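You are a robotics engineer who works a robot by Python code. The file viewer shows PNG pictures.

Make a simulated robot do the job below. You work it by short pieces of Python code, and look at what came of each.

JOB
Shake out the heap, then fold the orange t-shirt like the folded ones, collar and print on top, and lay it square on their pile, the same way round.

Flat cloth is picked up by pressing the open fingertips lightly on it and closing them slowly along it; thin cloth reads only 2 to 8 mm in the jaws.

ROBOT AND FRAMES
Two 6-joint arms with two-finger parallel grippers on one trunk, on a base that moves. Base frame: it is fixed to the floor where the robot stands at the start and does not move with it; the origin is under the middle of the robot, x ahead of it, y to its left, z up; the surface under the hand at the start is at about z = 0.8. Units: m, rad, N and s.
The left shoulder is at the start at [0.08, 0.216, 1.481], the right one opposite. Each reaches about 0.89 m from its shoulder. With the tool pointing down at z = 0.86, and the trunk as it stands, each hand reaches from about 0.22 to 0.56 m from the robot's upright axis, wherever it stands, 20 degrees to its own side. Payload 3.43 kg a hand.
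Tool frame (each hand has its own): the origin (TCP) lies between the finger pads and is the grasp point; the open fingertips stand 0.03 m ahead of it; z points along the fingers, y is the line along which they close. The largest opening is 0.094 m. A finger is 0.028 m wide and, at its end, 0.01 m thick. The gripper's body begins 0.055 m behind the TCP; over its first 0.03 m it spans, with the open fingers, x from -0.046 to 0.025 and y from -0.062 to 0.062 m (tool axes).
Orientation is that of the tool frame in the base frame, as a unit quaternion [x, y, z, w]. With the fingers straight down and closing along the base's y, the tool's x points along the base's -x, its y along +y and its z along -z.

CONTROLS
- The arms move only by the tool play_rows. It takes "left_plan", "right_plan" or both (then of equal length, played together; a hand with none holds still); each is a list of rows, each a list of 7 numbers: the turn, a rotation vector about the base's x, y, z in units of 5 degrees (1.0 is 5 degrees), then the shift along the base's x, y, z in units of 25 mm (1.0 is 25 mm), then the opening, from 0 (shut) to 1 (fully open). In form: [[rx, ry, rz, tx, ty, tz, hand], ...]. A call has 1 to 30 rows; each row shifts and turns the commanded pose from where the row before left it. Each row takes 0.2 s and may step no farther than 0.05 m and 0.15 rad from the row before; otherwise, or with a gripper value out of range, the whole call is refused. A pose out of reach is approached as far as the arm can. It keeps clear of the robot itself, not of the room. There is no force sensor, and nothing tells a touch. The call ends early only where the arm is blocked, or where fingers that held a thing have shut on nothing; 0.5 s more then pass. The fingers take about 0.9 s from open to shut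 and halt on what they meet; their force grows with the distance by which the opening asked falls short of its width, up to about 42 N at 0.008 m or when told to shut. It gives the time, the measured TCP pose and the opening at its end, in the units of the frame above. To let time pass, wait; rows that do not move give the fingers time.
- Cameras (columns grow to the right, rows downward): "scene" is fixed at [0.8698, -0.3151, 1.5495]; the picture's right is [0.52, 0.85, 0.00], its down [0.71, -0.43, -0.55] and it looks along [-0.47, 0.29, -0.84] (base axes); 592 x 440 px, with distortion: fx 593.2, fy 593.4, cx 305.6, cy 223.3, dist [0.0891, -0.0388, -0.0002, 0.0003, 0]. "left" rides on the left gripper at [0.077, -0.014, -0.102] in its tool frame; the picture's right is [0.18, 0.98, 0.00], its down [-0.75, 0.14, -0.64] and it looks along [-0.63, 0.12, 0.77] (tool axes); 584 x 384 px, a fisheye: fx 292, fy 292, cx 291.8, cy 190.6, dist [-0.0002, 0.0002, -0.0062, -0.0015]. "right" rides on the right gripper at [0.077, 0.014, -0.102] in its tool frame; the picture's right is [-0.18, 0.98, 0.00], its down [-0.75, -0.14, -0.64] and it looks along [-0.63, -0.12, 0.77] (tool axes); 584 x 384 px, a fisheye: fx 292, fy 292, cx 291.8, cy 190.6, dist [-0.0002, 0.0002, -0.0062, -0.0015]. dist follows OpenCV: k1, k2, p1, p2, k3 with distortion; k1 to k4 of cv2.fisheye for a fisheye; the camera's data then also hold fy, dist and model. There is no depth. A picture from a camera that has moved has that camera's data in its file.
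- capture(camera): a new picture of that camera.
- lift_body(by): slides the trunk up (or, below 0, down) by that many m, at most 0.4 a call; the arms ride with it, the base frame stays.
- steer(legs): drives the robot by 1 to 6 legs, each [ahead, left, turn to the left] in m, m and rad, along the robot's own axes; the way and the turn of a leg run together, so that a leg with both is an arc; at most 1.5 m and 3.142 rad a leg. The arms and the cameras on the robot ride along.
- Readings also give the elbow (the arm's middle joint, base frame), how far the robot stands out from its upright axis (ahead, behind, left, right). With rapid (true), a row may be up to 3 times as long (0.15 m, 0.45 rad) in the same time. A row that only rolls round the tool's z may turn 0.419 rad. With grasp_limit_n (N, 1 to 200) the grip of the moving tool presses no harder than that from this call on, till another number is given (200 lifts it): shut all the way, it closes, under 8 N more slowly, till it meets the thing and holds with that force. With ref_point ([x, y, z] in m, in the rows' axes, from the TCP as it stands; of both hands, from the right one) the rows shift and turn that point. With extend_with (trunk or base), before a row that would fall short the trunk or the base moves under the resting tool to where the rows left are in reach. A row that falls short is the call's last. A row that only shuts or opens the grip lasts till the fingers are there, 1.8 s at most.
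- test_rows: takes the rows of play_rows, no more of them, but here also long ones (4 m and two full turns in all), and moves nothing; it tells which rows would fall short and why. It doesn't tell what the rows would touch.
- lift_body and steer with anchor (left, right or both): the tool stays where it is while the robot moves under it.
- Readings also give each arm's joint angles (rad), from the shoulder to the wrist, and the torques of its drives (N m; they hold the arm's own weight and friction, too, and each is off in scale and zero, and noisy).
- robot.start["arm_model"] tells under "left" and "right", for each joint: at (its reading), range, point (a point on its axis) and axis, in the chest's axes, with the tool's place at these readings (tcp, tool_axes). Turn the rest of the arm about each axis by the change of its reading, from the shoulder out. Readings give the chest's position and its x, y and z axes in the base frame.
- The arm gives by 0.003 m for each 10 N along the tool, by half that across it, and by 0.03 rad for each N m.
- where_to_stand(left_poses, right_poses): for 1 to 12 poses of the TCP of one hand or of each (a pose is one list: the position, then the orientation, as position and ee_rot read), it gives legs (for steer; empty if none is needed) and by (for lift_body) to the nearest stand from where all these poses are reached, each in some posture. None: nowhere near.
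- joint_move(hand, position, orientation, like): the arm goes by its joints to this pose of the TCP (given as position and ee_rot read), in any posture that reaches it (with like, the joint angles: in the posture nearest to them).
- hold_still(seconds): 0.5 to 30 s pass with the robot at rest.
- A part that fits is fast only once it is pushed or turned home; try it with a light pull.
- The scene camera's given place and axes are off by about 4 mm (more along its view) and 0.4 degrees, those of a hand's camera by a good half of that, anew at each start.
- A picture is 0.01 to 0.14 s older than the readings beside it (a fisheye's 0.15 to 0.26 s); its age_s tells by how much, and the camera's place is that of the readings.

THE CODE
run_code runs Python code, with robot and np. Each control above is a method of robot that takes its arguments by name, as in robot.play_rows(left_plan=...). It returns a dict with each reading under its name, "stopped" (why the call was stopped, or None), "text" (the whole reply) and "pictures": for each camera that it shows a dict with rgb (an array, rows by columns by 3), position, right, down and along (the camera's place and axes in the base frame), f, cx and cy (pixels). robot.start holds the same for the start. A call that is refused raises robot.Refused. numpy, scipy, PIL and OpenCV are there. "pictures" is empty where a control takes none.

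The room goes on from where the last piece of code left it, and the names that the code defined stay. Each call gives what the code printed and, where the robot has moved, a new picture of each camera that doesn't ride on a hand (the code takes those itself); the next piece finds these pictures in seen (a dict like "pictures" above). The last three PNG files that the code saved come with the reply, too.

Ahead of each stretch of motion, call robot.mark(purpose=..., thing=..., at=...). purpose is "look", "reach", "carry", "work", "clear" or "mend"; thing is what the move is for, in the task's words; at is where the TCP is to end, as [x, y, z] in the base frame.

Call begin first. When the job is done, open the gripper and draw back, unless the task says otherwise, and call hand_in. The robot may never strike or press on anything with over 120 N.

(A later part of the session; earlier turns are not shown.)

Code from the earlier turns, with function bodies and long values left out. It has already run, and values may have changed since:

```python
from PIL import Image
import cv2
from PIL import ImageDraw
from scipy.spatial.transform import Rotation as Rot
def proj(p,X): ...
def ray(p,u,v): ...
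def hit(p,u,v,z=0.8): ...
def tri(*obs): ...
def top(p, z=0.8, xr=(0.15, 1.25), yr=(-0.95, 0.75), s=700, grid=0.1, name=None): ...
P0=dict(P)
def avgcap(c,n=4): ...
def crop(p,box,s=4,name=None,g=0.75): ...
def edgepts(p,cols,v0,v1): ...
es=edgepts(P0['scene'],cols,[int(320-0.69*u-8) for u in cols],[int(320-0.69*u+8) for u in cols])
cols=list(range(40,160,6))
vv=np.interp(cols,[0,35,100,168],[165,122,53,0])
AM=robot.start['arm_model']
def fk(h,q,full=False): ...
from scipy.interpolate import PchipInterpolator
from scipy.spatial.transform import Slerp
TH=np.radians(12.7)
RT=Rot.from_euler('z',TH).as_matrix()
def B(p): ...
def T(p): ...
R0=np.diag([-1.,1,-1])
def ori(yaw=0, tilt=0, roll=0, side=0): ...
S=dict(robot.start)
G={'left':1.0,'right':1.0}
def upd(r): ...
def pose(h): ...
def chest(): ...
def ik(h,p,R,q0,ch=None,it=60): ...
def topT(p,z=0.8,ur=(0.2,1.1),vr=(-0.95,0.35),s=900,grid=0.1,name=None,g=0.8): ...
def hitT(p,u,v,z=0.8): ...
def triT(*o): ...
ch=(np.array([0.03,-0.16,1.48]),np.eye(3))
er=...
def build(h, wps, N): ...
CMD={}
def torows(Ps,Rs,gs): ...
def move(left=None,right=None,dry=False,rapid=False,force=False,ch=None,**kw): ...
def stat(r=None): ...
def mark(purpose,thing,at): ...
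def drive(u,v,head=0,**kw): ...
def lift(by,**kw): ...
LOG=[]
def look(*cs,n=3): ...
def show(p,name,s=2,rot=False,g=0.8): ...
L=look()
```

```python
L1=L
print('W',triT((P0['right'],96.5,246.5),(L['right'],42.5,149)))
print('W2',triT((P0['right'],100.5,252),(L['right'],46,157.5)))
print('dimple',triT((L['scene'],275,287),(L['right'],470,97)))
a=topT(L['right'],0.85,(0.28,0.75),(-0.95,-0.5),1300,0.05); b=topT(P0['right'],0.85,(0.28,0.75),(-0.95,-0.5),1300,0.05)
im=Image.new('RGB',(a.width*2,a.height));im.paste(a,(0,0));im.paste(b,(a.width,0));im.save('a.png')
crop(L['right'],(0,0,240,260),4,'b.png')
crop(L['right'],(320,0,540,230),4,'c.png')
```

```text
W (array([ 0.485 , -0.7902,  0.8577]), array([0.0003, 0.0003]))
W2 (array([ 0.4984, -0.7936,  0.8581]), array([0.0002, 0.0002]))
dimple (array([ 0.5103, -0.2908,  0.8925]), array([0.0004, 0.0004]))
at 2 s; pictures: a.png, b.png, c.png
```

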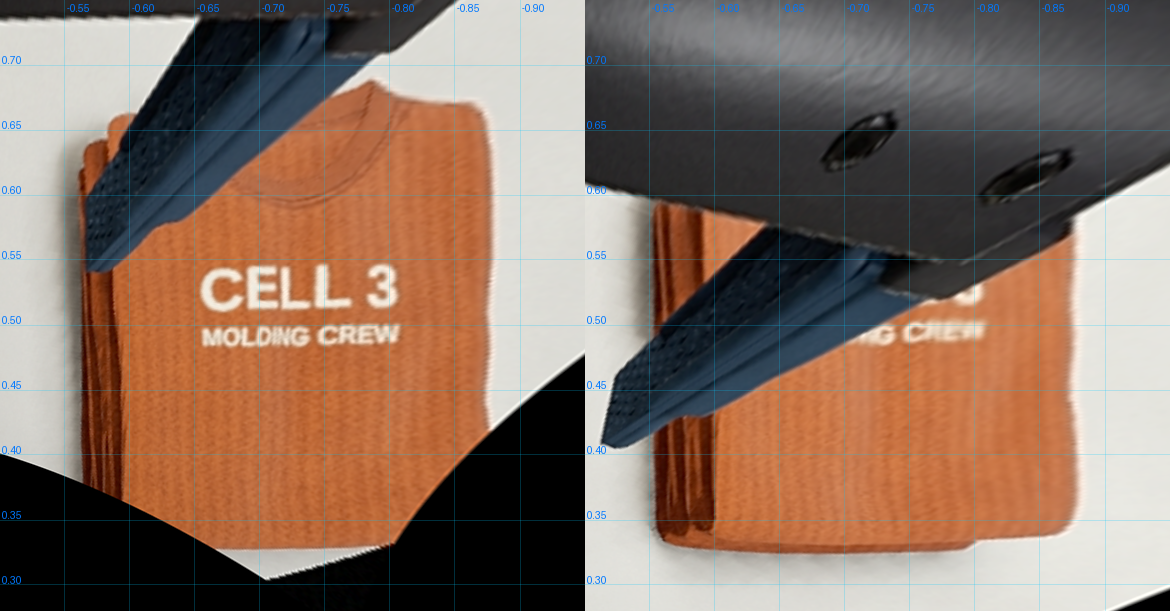

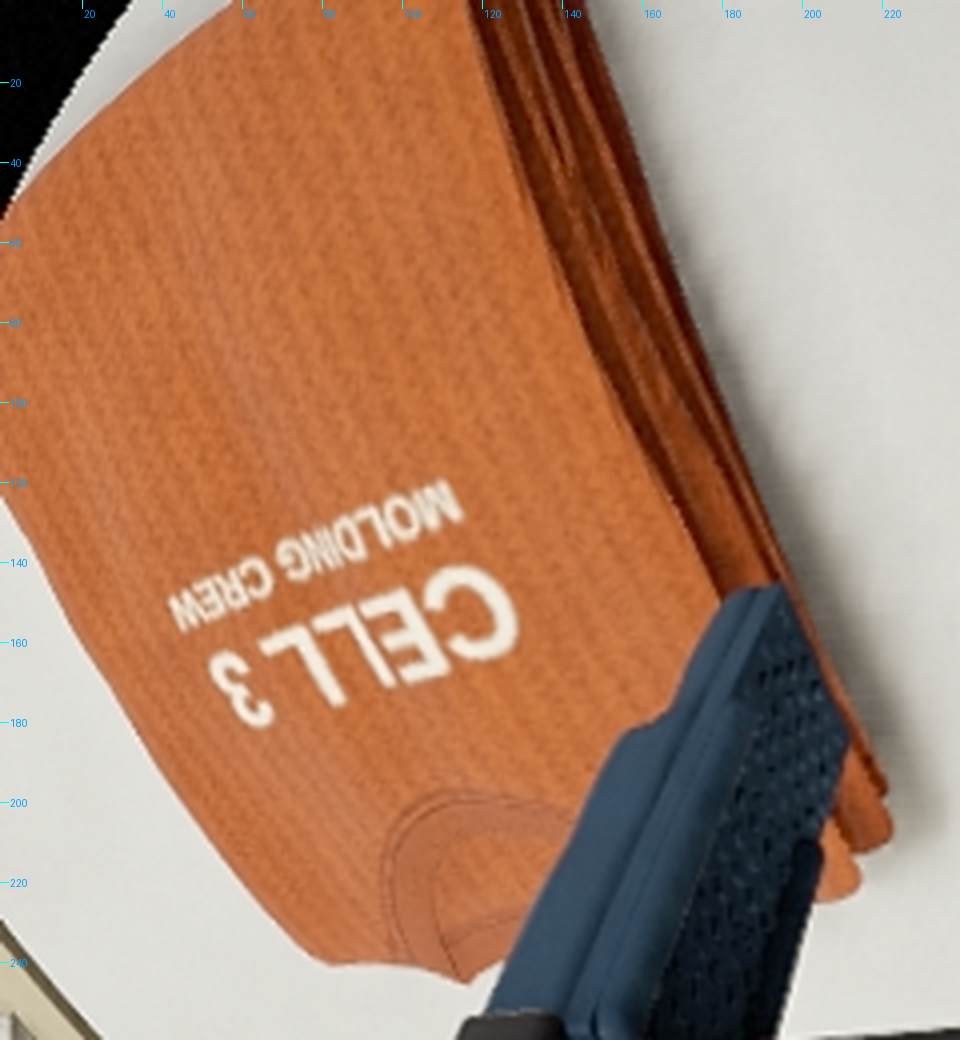

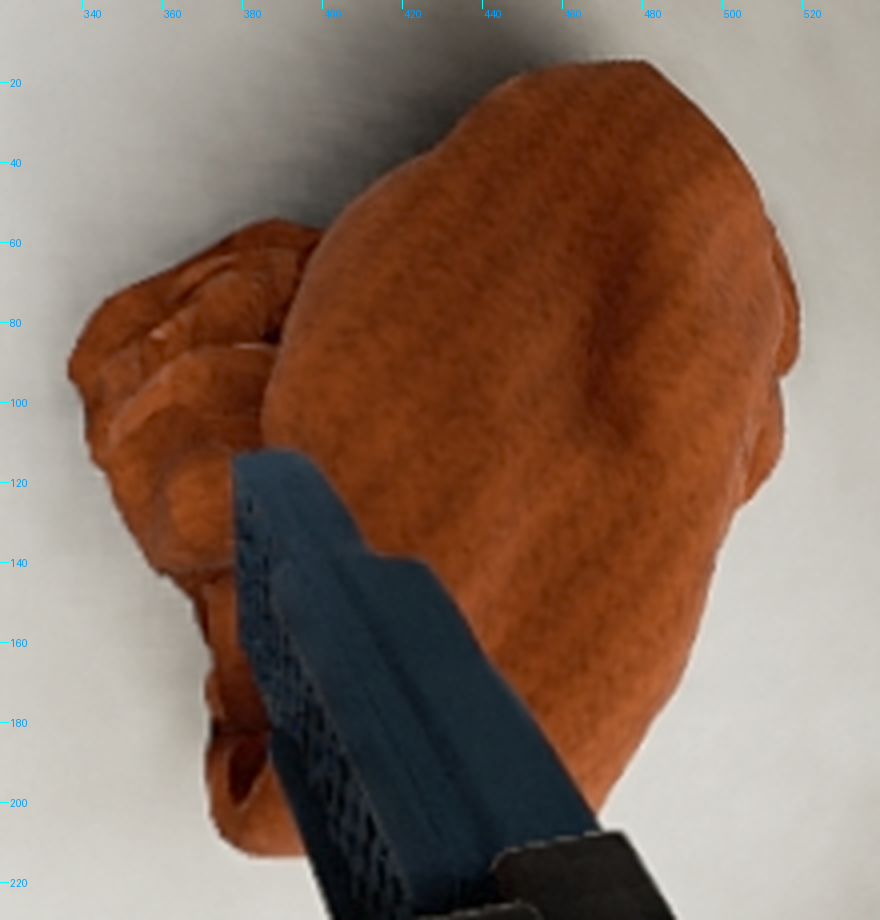

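```python
g=[0.585,-0.288,0.912]
mark('reach','orange t-shirt heap',g)
move(left=[(5,[0.592,-0.27,1.0],ori(0,8,-20)),(8,g,None,1.0)],
     right=[(8,[0.50,-0.56,1.13],ori(15,30))])
move(left=[(1,None,None,0.0)])
L=look()
show(L['left'],'b.png');show(L['right'],'c.png')
```

```text
left N 8 step 0.054 rot 0.075 ikerr 0.0001@7 0.000 elbowz 1.21 dq 0.24 q [-0.66  0.75  0.    0.52 -0.09 -1.17  0.34]
right N 8 step 0.020 rot 0.073 ikerr 0.0000@1 0.000 elbowz 1.12 dq 0.07 q [ 0.64  0.17  0.    2.1   0.43 -1.9  -0.68]
min TCP gap 0.275
Traceback (most recent call last):
  File "code8", line 4, in <module>
    move(left=[(5,[0.592,-0.27,1.0],ori(0,8,-20)),(8,g,None,1.0)],
    ~~~~^^^^^^^^^^^^^^^^^^^^^^^^^^^^^^^^^^^^^^^^^^^^^^^^^^^^^^^^^^
  File "code6", line 40, in move
    if not ok and not force: raise Exception('plan not ok')
                             ^^^^^^^^^^^^^^^^^^^^^^^^^^^^^^
Exception: plan not ok
at 2 s; pictures: none, as the robot has not moved
```

```python
move(left=[(6,[0.592,-0.27,1.0],ori(0,8,-20)),(9,g,None,1.0)],
     right=[(9,[0.50,-0.56,1.13],ori(15,30))])
move(left=[(1,None,None,0.0)])
L=look()
show(L['left'],'b.png');show(L['right'],'c.png')
```

```text
left N 9 step 0.045 rot 0.063 ikerr 0.0001@8 0.000 elbowz 1.21 dq 0.25 q [-0.66  0.75  0.    0.52 -0.09 -1.17  0.34]
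right N 9 step 0.018 rot 0.065 ikerr 0.0000@1 0.000 elbowz 1.12 dq 0.07 q [ 0.64  0.17  0.    2.1   0.43 -1.9  -0.68]
min TCP gap 0.279
left [ 0.5867 -0.2906  0.9118] z [ 0.14  0.   -0.99] y [0.34 0.94 0.05] grip 0.094
right [ 0.5011 -0.5626  1.1285] z [ 0.48  0.13 -0.87] y [-0.26  0.97  0.  ] grip 0.094
t 4.2 chest [ 0.03  -0.158  1.48 ]
left N 1 step 0.000 rot 0.000 ikerr 0.0001@1 0.000 elbowz 1.23 dq 0.05 q [-0.66  0.73  0.    0.58 -0.09 -1.2   0.34]
left [ 0.5861 -0.2905  0.911 ] z [ 0.14  0.01 -0.99] y [0.34 0.94 0.05] grip 0.0088
right [ 0.5013 -0.563   1.1282] z [ 0.48  0.13 -0.87] y [-0.26  0.96  0.  ] grip 0.094
t 7.3 chest [ 0.031 -0.158  1.48 ]
at 12 s; pictures: scene, b.png, c.png
```

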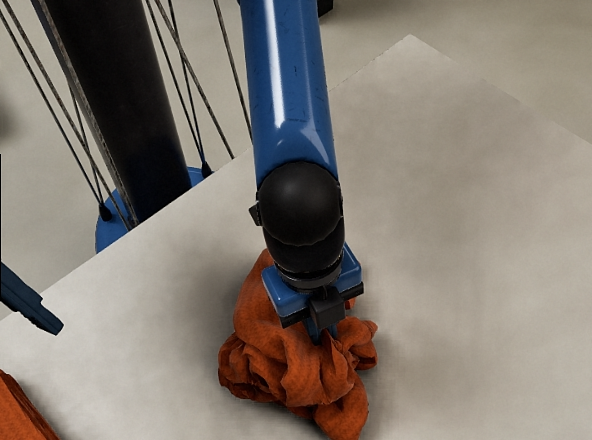

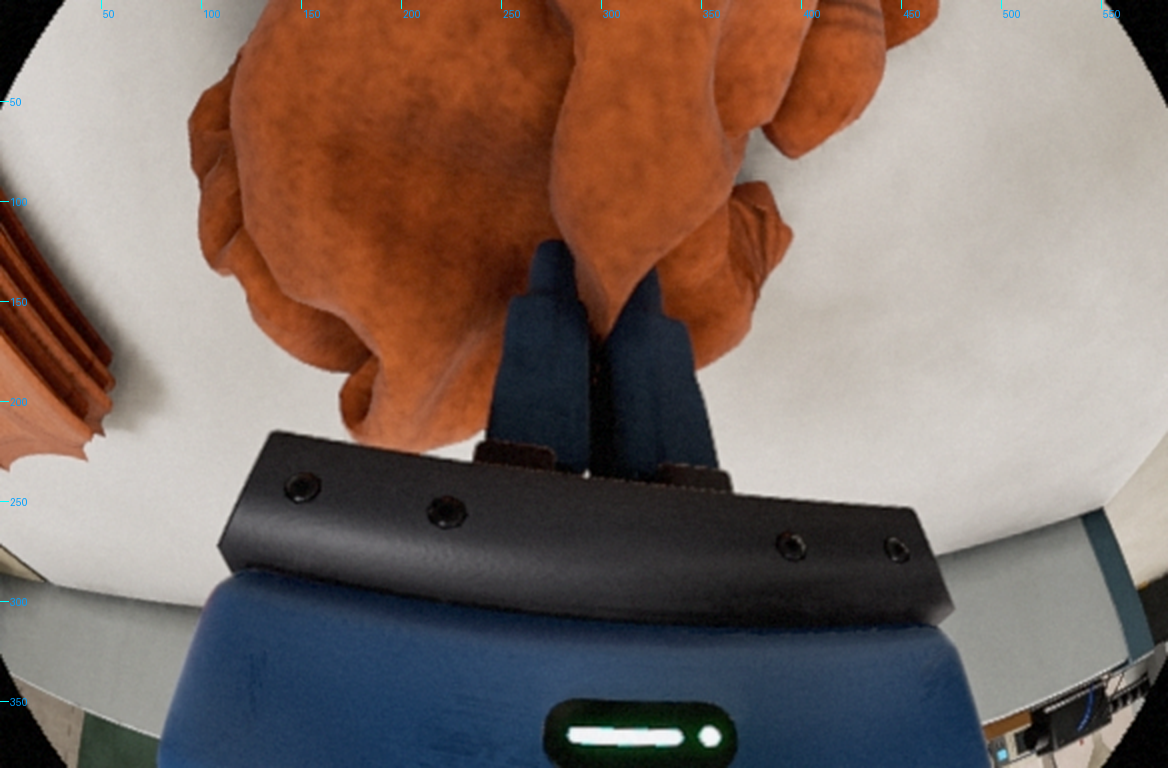

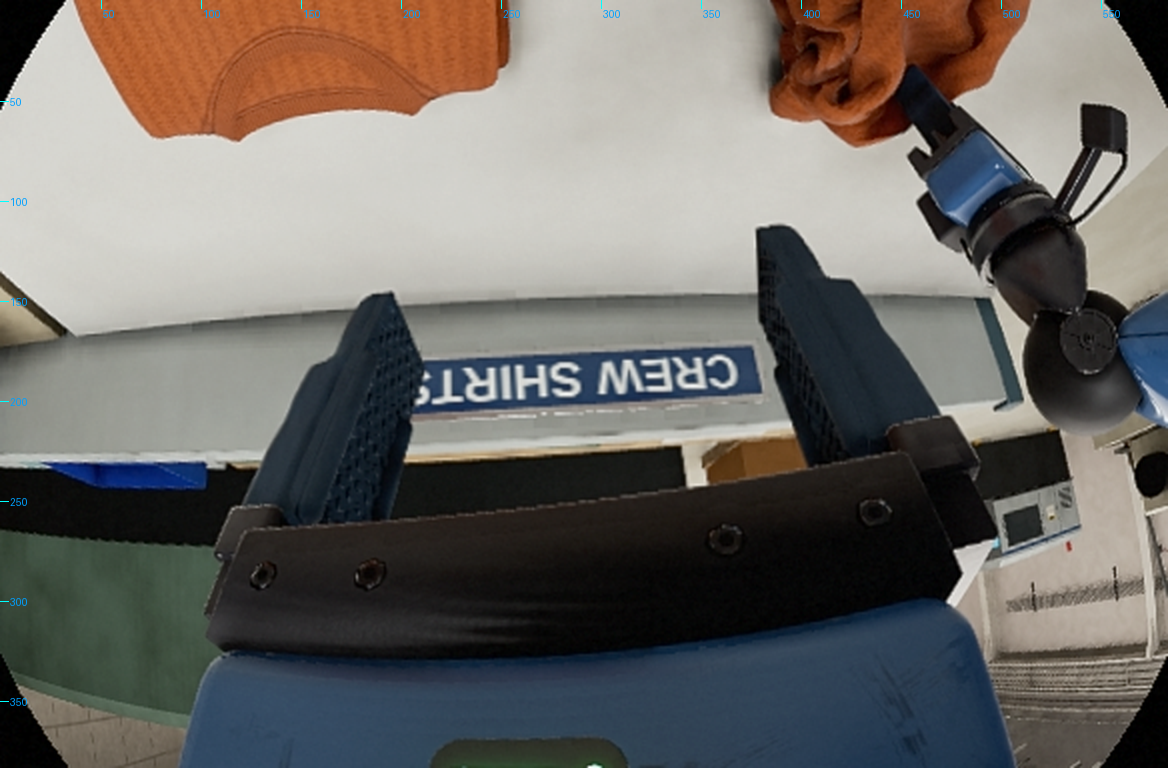

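```python
L2=L
print('sign corner',triT((L2['right'],375,172),(L1['right'],375,172))[0] if 0 else '')
def hitU(p,u,v,U):
    d=T(ray(p,u,v));o=T(p['position']);return (o+d*(U-o[0])/d[0]).round(3)
print('far edge',[hitT(L2['right'],*a) for a in [(36,167),(300,147),(495,150)]])
for U in (0.85,0.9,0.95,1.0,1.05):
    print(U,[hitU(L2['right'],*a,U) for a in [(20,231),(250,228),(505,204)]],[hitU(L2['left'],*a,U) for a in [(5,350),(500,338)]],[hitU(L1['left'],*a,U) for a in [(5,257),(85,287)]])
crop(L2['right'],(300,120,584,280),4,'a.png');crop(L1['left'],(0,170,160,350),5,'b.png');crop(L2['left'],(440,220,584,384),5,'c.png')
```

```text
sign corner 
far edge [array([ 1.0543, -1.2828,  0.8   ]), array([ 1.0538, -0.4523,  0.8   ]), array([1.0664, 0.2744, 0.8   ])]
0.85 [array([ 0.85 , -1.083,  1.059]), array([ 0.85 , -0.59 ,  1.062]), array([ 0.85 , -0.027,  1.06 ])] [array([ 0.85 , -0.942,  1.021]), array([ 0.85 , -0.074,  0.967])] [array([ 0.85 , -0.442,  1.077]), array([ 0.85 , -0.294,  1.076])]
0.9 [array([ 0.9  , -1.137,  1.046]), array([ 0.9  , -0.591,  1.05 ]), array([0.9  , 0.033, 1.047])] [array([ 0.9  , -1.036,  1.024]), array([ 0.9  , -0.045,  0.962])] [array([ 0.9  , -0.499,  1.055]), array([ 0.9  , -0.325,  1.054])]
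0.95 [array([ 0.95 , -1.192,  1.033]), array([ 0.95 , -0.592,  1.037]), array([0.95 , 0.093, 1.035])] [array([ 0.95 , -1.13 ,  1.027]), array([ 0.95 , -0.016,  0.957])] [array([ 0.95 , -0.556,  1.033]), array([ 0.95 , -0.357,  1.031])]
1.0 [array([ 1.   , -1.246,  1.02 ]), array([ 1.   , -0.592,  1.025]), array([1.   , 0.153, 1.022])] [array([ 1.   , -1.224,  1.03 ]), array([1.   , 0.013, 0.952])] [array([ 1.   , -0.614,  1.011]), array([ 1.   , -0.389,  1.009])]
1.05 [array([ 1.05 , -1.3  ,  1.008]), array([ 1.05 , -0.593,  1.012]), array([1.05 , 0.212, 1.009])] [array([ 1.05 , -1.318,  1.033]), array([1.05 , 0.042, 0.947])] [array([ 1.05 , -0.671,  0.988]), array([ 1.05 , -0.42 ,  0.987])]
at 12 s; pictures: a.png, b.png, c.png
```

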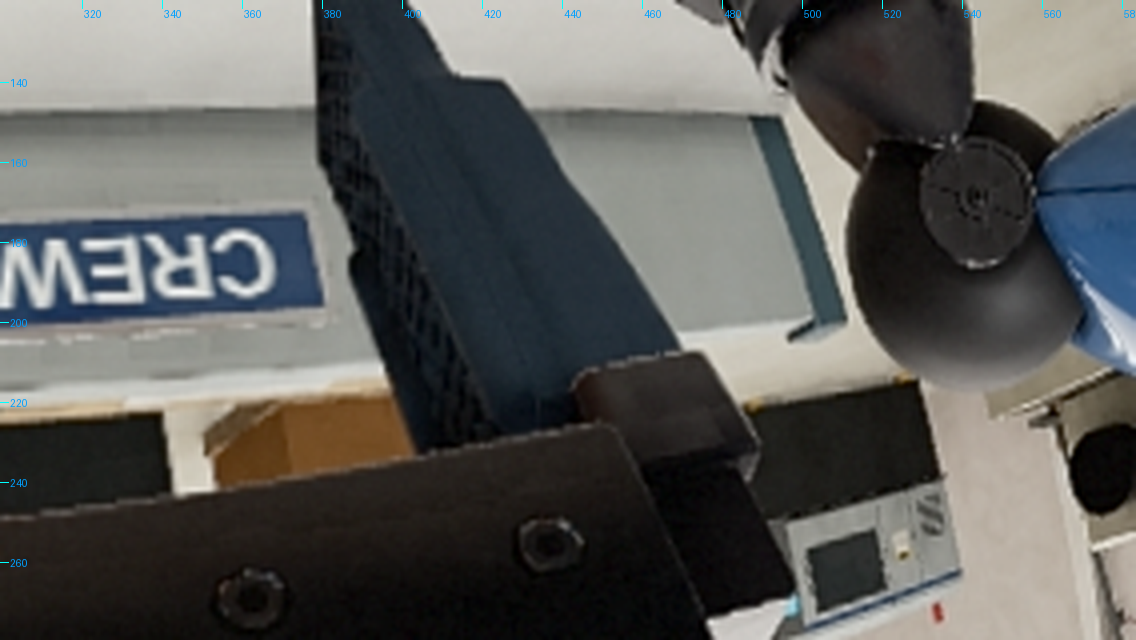

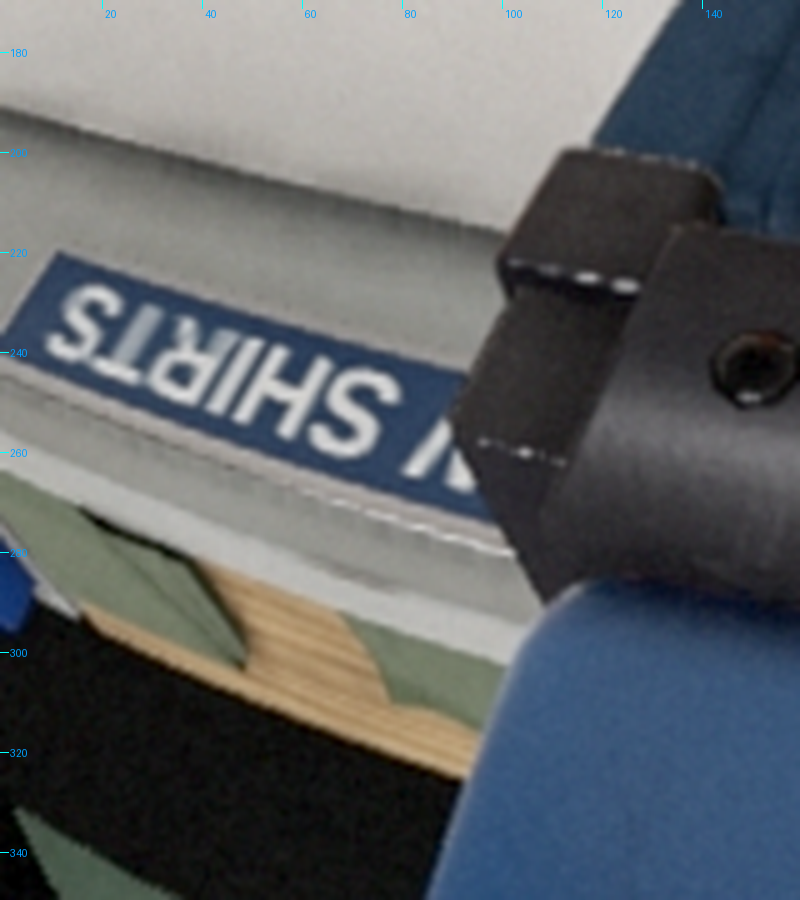

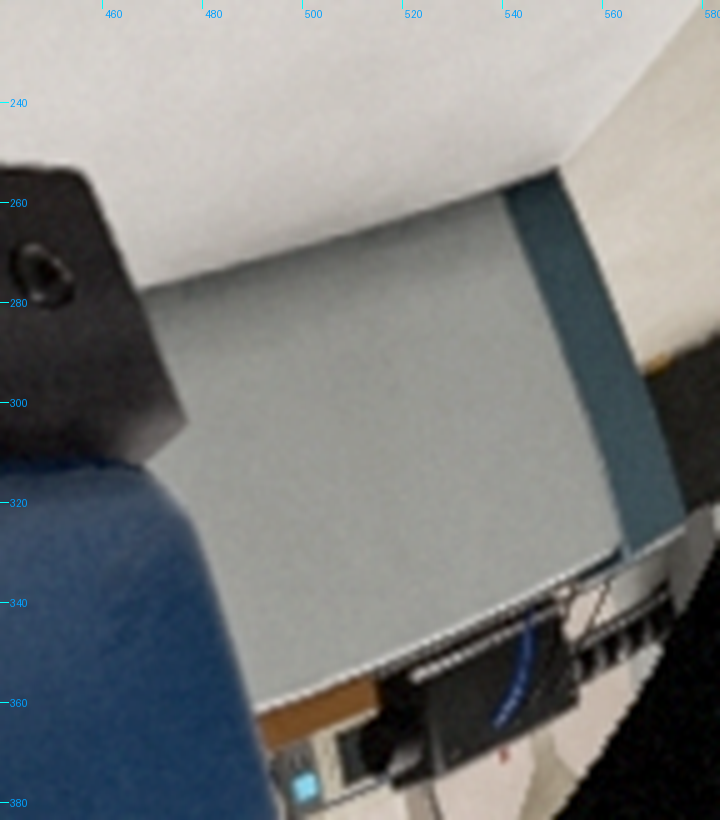

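```python
top_=[0.68,-0.10,1.60]
mark('work','shake out the orange t-shirt',top_)
move(left=[(6,[0.62,-0.24,1.12],ori(0,22,-12)),(19,top_,ori(0,70,0))],
     right=[(19,[0.54,-0.56,1.25],ori(22,52))])
def shake(hs,dz=0.09,n=3,du=0.0):
    pl={}
    seq=[]
    for i in range(n): seq+=[(du,dz),(-du,-dz)]
    for h in hs: pl[h+'_plan']=[[0,0,0,*map(float,B([a,0,b])/0.025),G[h]] for a,b in seq]+[[0,0,0,0,0,0,G[h]]]
    r=upd(robot.play_rows(rapid=True,**pl)); stat(r); return r
if S['left_grip_width']>0.001: shake(['left'],0.11,3)
L=look()
show(L['left'],'b.png',rot=True);show(L['right'],'c.png',rot=True)
```

```text
left N 19 step 0.041 rot 0.066 ikerr 0.0001@1 0.000 elbowz 1.19 dq 0.32 q [-0.4   1.12  0.    1.93 -0.38 -1.84  0.04]
right N 19 step 0.007 rot 0.021 ikerr 0.0001@1 0.000 elbowz 1.13 dq 0.02 q [ 0.72  0.32  0.    2.16  0.82 -1.84 -0.61]
min TCP gap 0.336
left [ 0.6813 -0.1021  1.5994] z [ 0.94  0.   -0.34] y [-0.  1.  0.] grip 0.0085
right [ 0.5428 -0.5628  1.2481] z [ 0.73  0.3  -0.62] y [-0.38  0.93  0.  ] grip 0.094
t 16.3 chest [ 0.031 -0.158  1.48 ]
left [ 0.6811 -0.1027  1.5993] z [ 0.94  0.   -0.34] y [-0.  1.  0.] grip 0.0085
right [ 0.5418 -0.5626  1.2484] z [ 0.73  0.3  -0.62] y [-0.38  0.93  0.01] grip 0.094
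t 19.1 chest [ 0.03  -0.159  1.48 ]
at 21 s; pictures: scene, b.png, c.png
```

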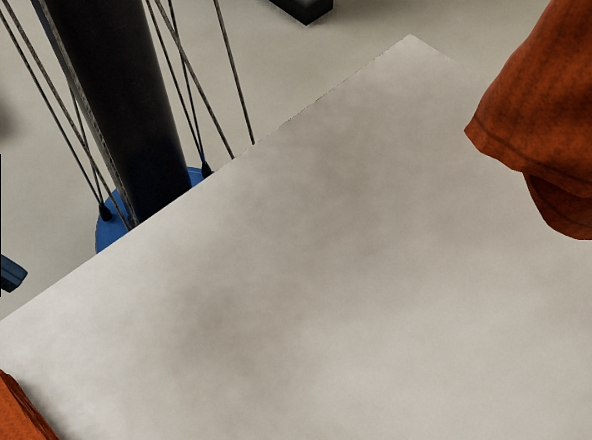

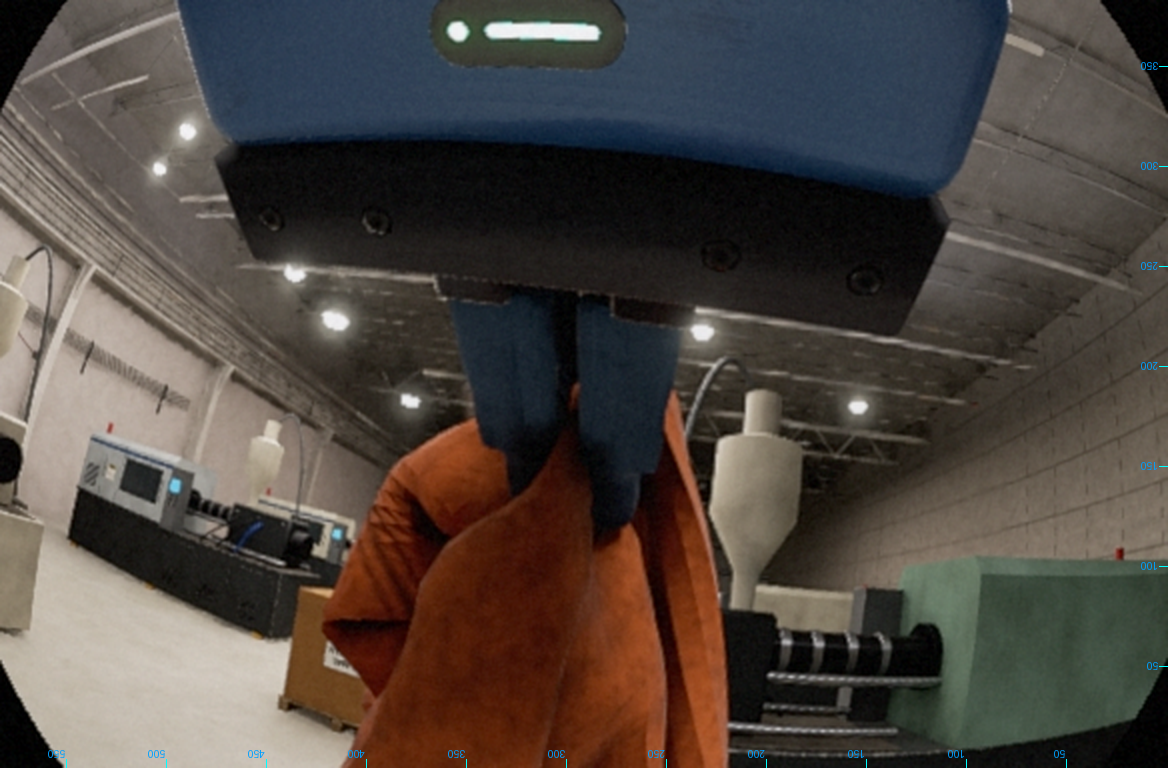

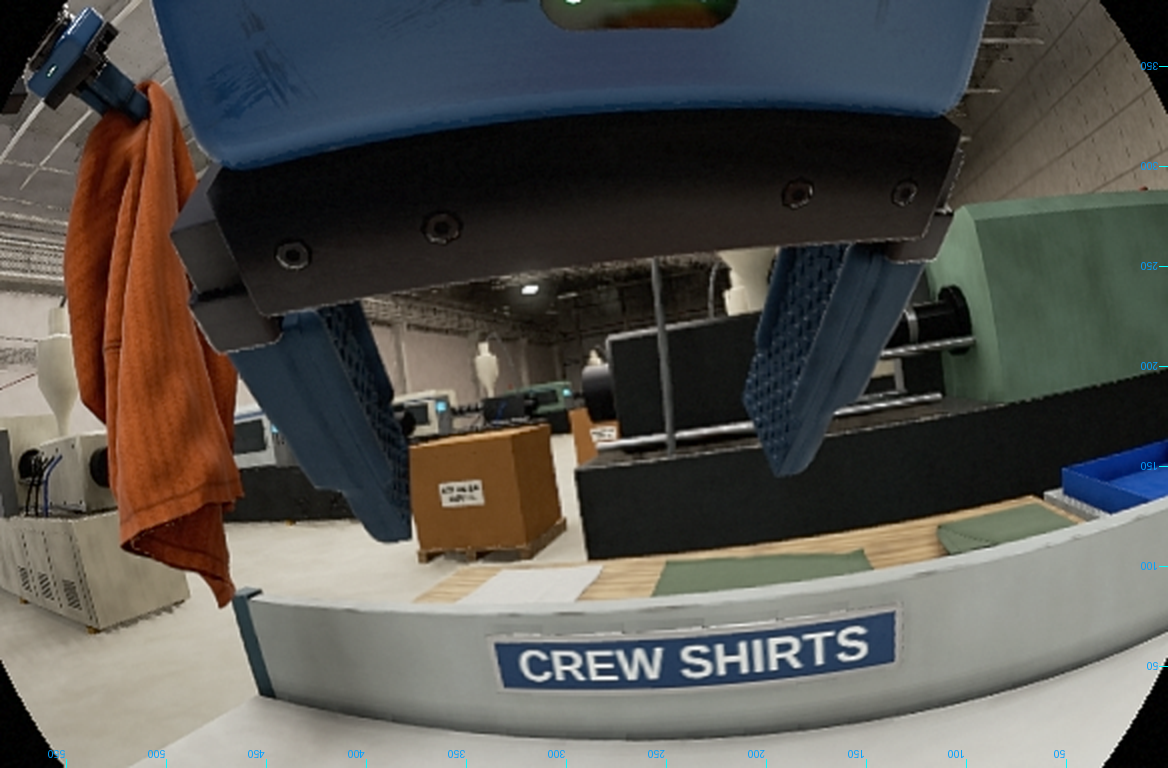

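```python
L3=L
class View:
    # upright vertical plane through c (table frame), facing the camera
    def __init__(s,p,c,w=0.5,zr=(0.8,1.7),sc=1000,g=0.7,n=None):
        s.p=p;o=T(p['position']);c=np.array(c,float);d=c[:2]-o[:2] if n is None else np.array(n,float);d/=np.linalg.norm(d)
        s.r=np.array([d[1],-d[0],0]);s.c=np.array([c[0],c[1],0]);s.w=w;s.zr=zr;s.sc=sc
        a=np.arange(-w/2,w/2,1/sc);z=np.arange(zr[1],zr[0],-1/sc)
        X=s.c+a[None,:,None]*s.r+z[:,None,None]*np.array([0,0,1.])
        u,v=proj(p,X@RT.T)
        s.im=Image.fromarray(cv2.remap((255*(p['rgb']/255.)**g).astype('u1'),u.astype('f4'),v.astype('f4'),cv2.INTER_LANCZOS4))
        dr=ImageDraw.Draw(s.im,'RGBA')
        for zz in np.arange(np.ceil(zr[0]*10)/10,zr[1],0.1):
            y=(zr[1]-zz)*sc;dr.line([(0,y),(14,y)],fill=(0,200,255,255));dr.text((16,y-5),'%.1f'%zz,fill=(0,120,255,255))
    def X(s,x,y): return s.c+(x/s.sc-s.w/2)*s.r+np.array([0,0,s.zr[1]-y/s.sc])
    def obs(s,x,y):
        u,v=proj(s.p,B(s.X(x,y))); return (s.p,float(u),float(v))
def side(ims,name):
    im=Image.new('RGB',(sum(i.width for i in ims),max(i.height for i in ims)));x=0
    for i in ims: im.paste(i,(x,0));x+=i.width
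    im.save(name)
Vr=View(avgcap('right',6),[0.70,-0.10],0.45,(0.95,1.7),1400);Vr.im.save('a.png')
crop(L3['scene'],(440,0,592,260),4,'b.png',0.6)
```

```text
at 21 s; pictures: a.png, b.png
```

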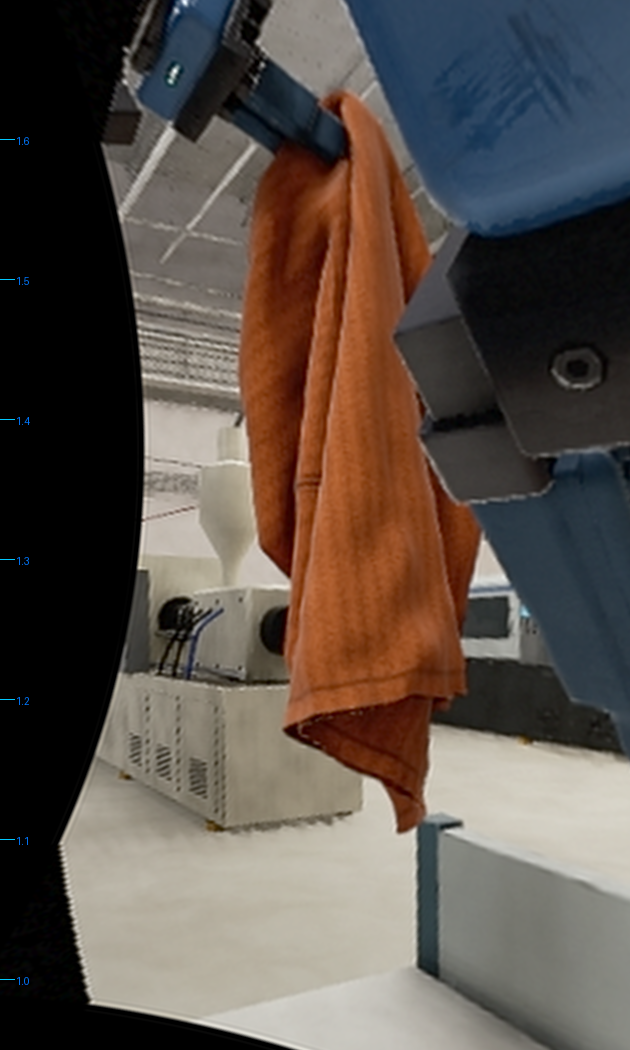

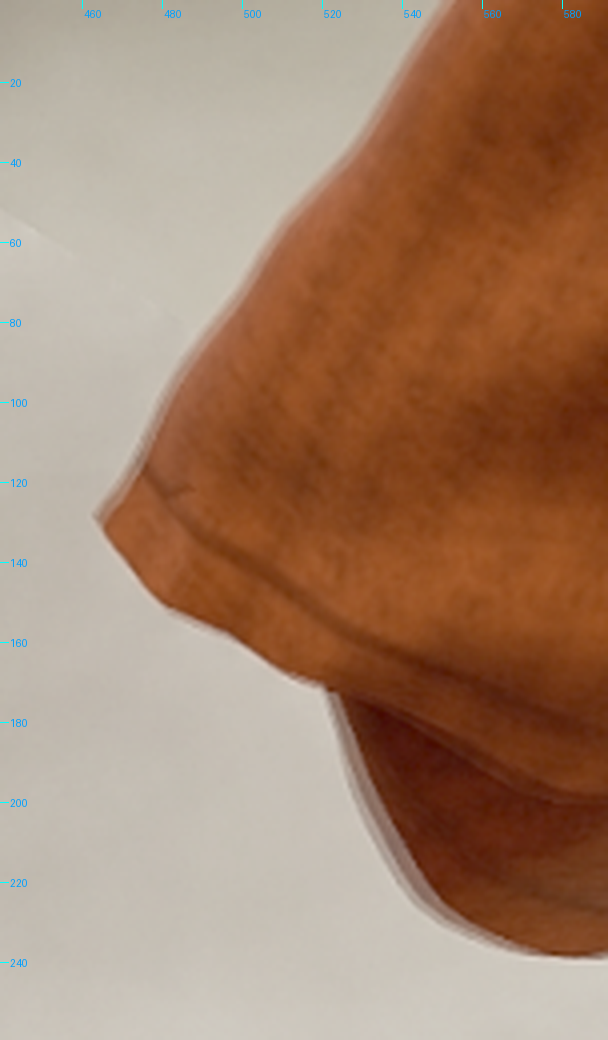

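```python
L3=L=look(n=4)
Vr=View(L['right'],[0.70,-0.10],0.3,(1.05,1.45),2600,g=0.6);Vs=View(L['scene'],[0.70,-0.10],0.3,(1.05,1.45),2600,g=0.55)
side([Vr.im,Vs.im],'a.png')
crop(L['left'],(200,0,440,200),5,None,0.6).rotate(180).save('b.png')
```

```text
at 21 s; pictures: a.png, b.png
```

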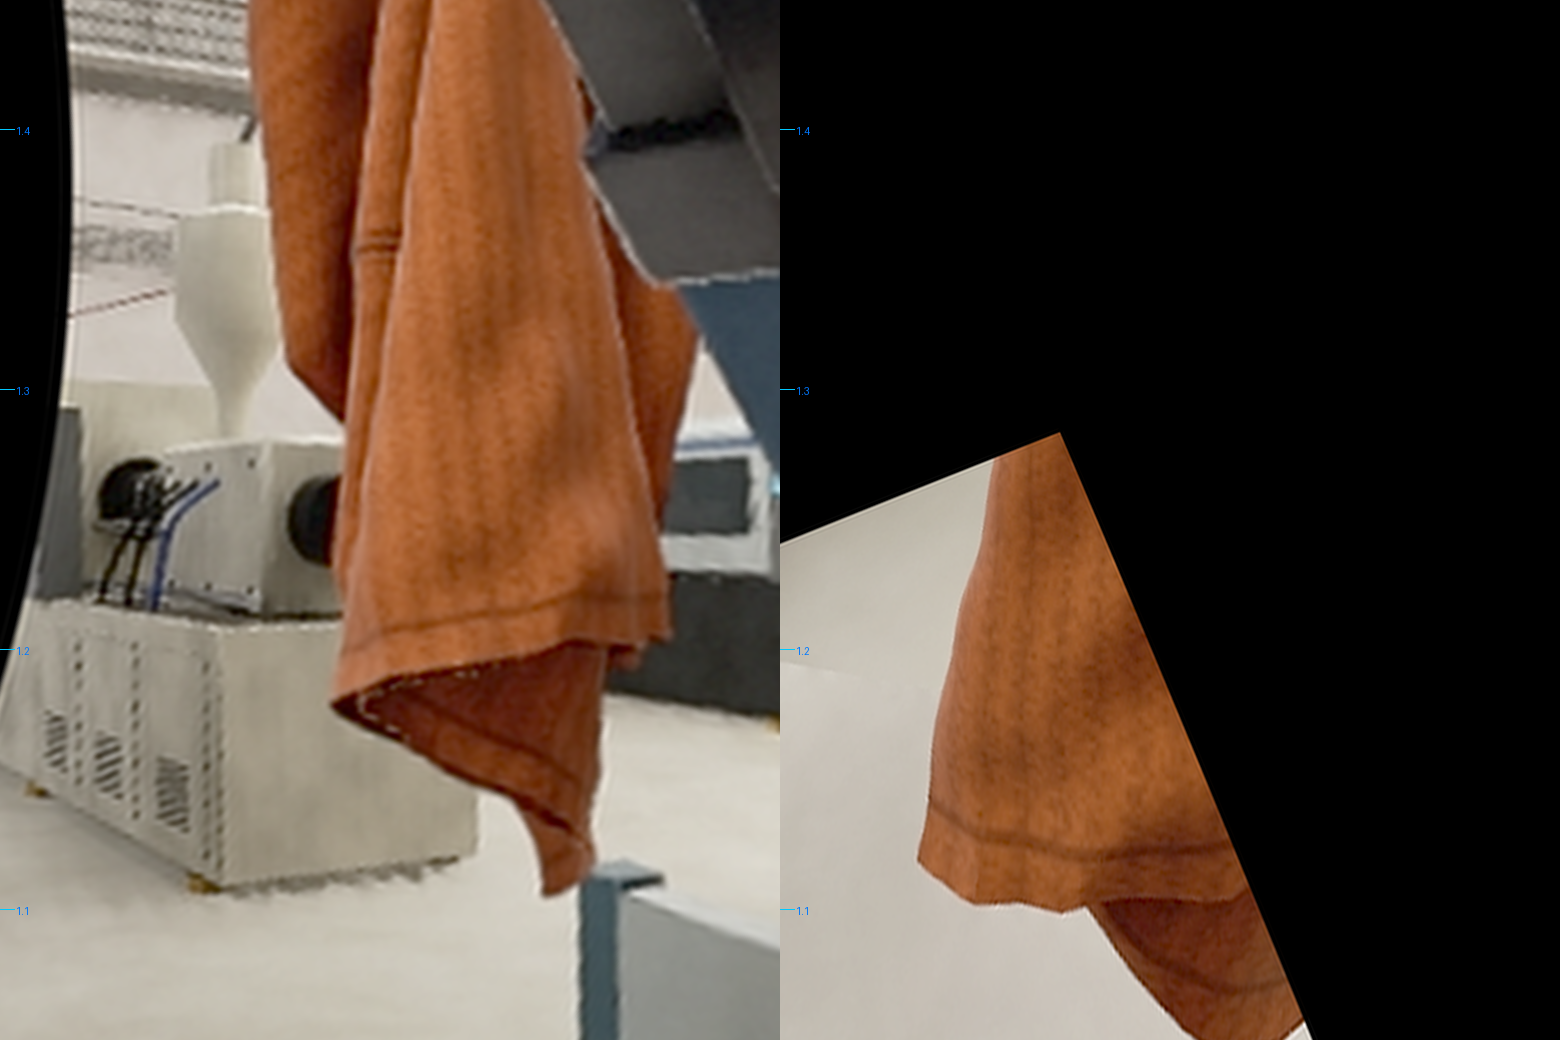

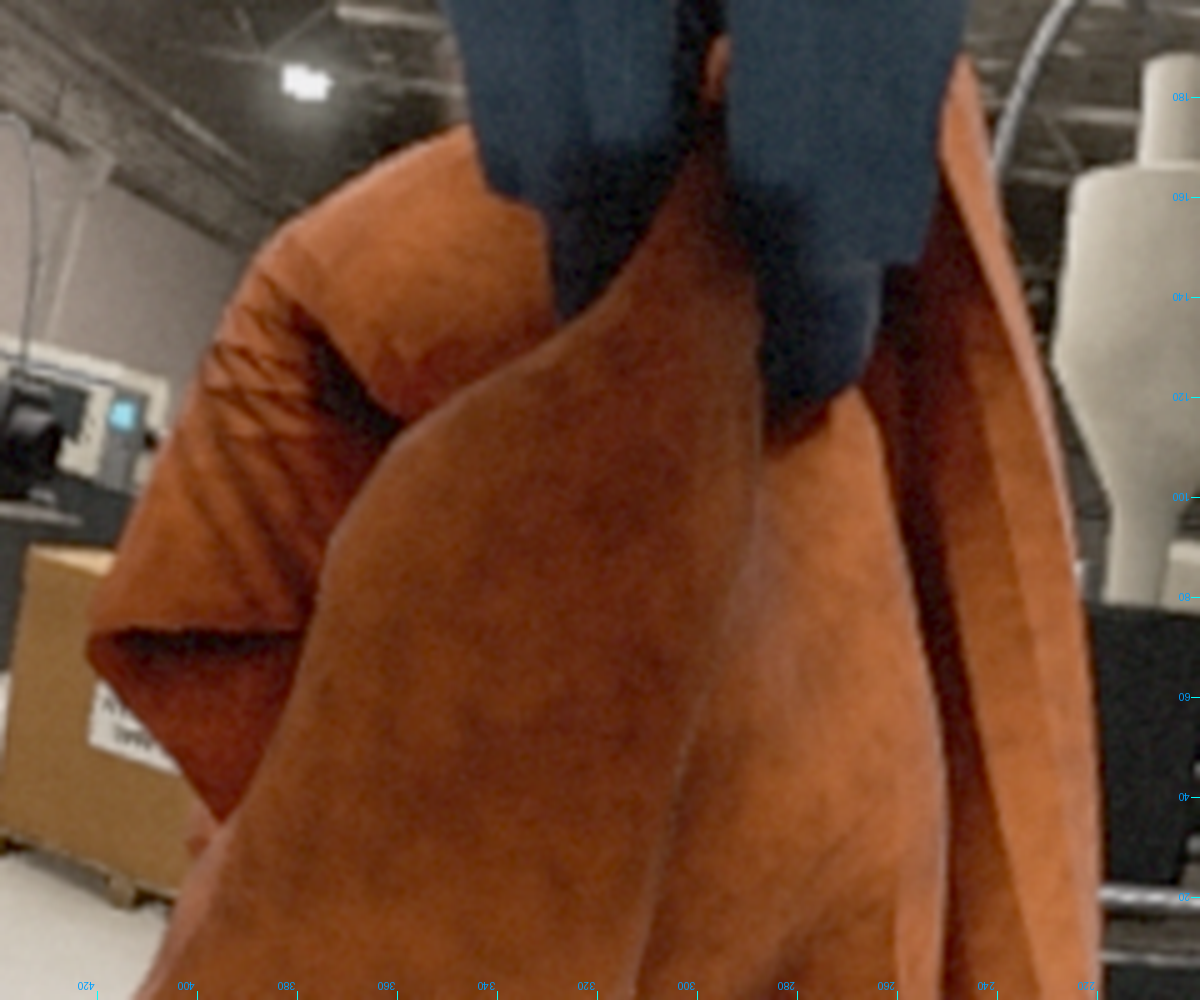

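```python
print(triT(Vr.obs(332,705),Vs.obs(918-780,860)))
mark('reach','hem corner of the orange t-shirt',[0.52,-0.30,1.02])
move(left=[(3,[0.668,-0.106,1.588]),(9,[0.612,-0.136,1.532]),(12,[0.60,-0.14,1.52],ori(-5,75))],
     right=[(12,[0.52,-0.30,1.02],ori(52,80))])
L4=L=look()
crop(L['scene'],(330,0,592,330),3,'a.png',0.6);show(L['right'],'c.png',rot=True,g=0.65)
```

```text
(array([ 0.6336, -0.182 ,  1.1915]), array([0.0008, 0.0008]))
left N 12 step 0.017 rot 0.010 ikerr 0.0002@9 0.000 elbowz 1.26 dq 0.04 q [-0.55  0.81  0.    2.27 -0.46 -1.78  0.03]
right N 12 step 0.029 rot 0.059 ikerr 0.0000@12 0.000 elbowz 1.12 dq 0.11 q [ 0.29 -0.15  0.    1.64  1.41 -1.19 -1.58]
min TCP gap 0.516
left [ 0.6017 -0.1423  1.5188] z [ 0.96 -0.09 -0.26] y [ 0.09  1.   -0.  ] grip 0.0085
right [ 0.522  -0.3014  1.0172] z [ 0.6   0.78 -0.17] y [-0.79  0.61  0.01] grip 0.094
t 24.4 chest [ 0.031 -0.158  1.48 ]
at 25 s; pictures: scene, a.png, c.png
```

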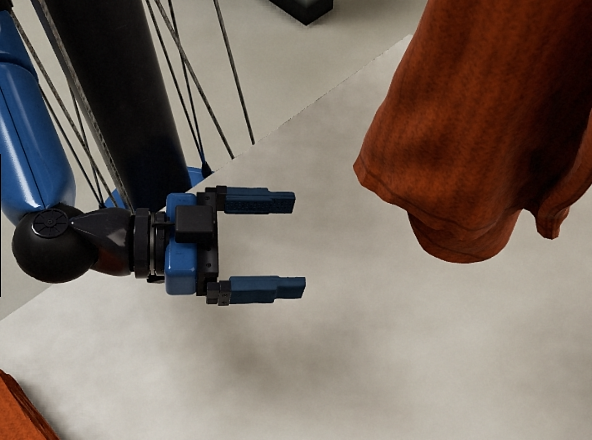

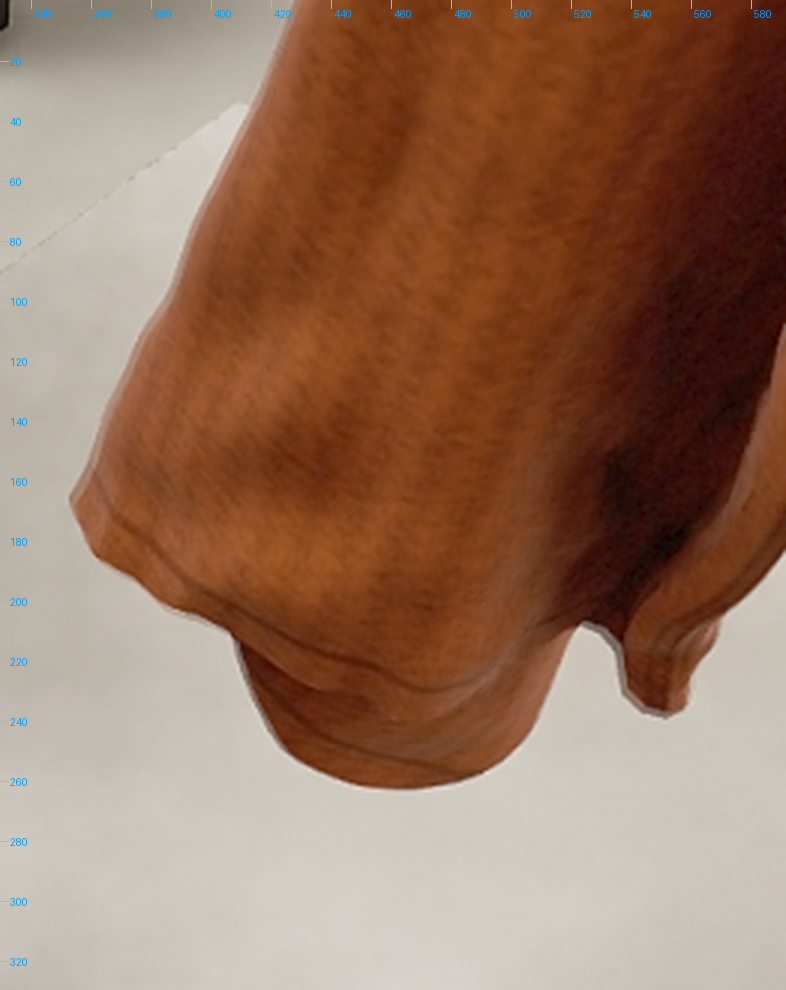

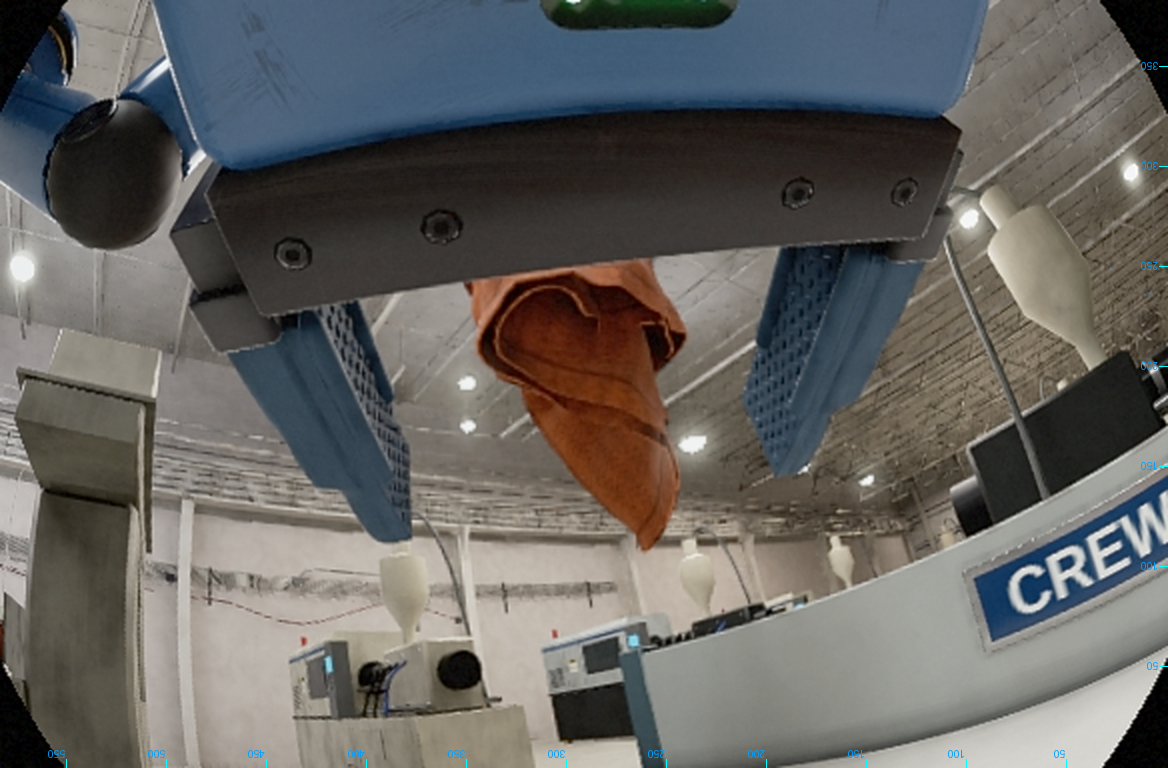

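```python
L4=L=look(n=4)
crop(L['right'],(220,90,370,270),6,'c.png',0.6)
im=crop(L['scene'],(340,130,592,290),5,None,0.55)
dr=ImageDraw.Draw(im)
def epi(dr,pa,u,v,pb,box,s,ds=np.arange(0.15,0.45,0.02),col=(0,255,0)):
    d=ray(pa,u,v)
    for t in ds:
        X=pa['position']+d*t; a,b=proj(pb,X); x=(a+.5-box[0])*s;y=(b+.5-box[1])*s
        dr.ellipse([x-2,y-2,x+2,y+2],fill=col); dr.text((x+3,y),'%.2f'%t,fill=col)
epi(dr,L['right'],261,109,L['scene'],(340,130),5)
im.save('a.png')
for t in np.arange(0.2,0.42,0.02): print(round(t,2),T(L['right']['position']+ray(L['right'],261,109)*t).round(3))
```

```text
0.2 [ 0.588 -0.254  1.001]
0.22 [ 0.602 -0.241  1.006]
0.24 [ 0.617 -0.228  1.01 ]
0.26 [ 0.632 -0.215  1.014]
0.28 [ 0.646 -0.202  1.018]
0.3 [ 0.661 -0.189  1.022]
0.32 [ 0.675 -0.176  1.027]
0.34 [ 0.69  -0.163  1.031]
0.36 [ 0.705 -0.15   1.035]
0.38 [ 0.719 -0.137  1.039]
0.4 [ 0.734 -0.124  1.043]
at 25 s; pictures: c.png, a.png
```

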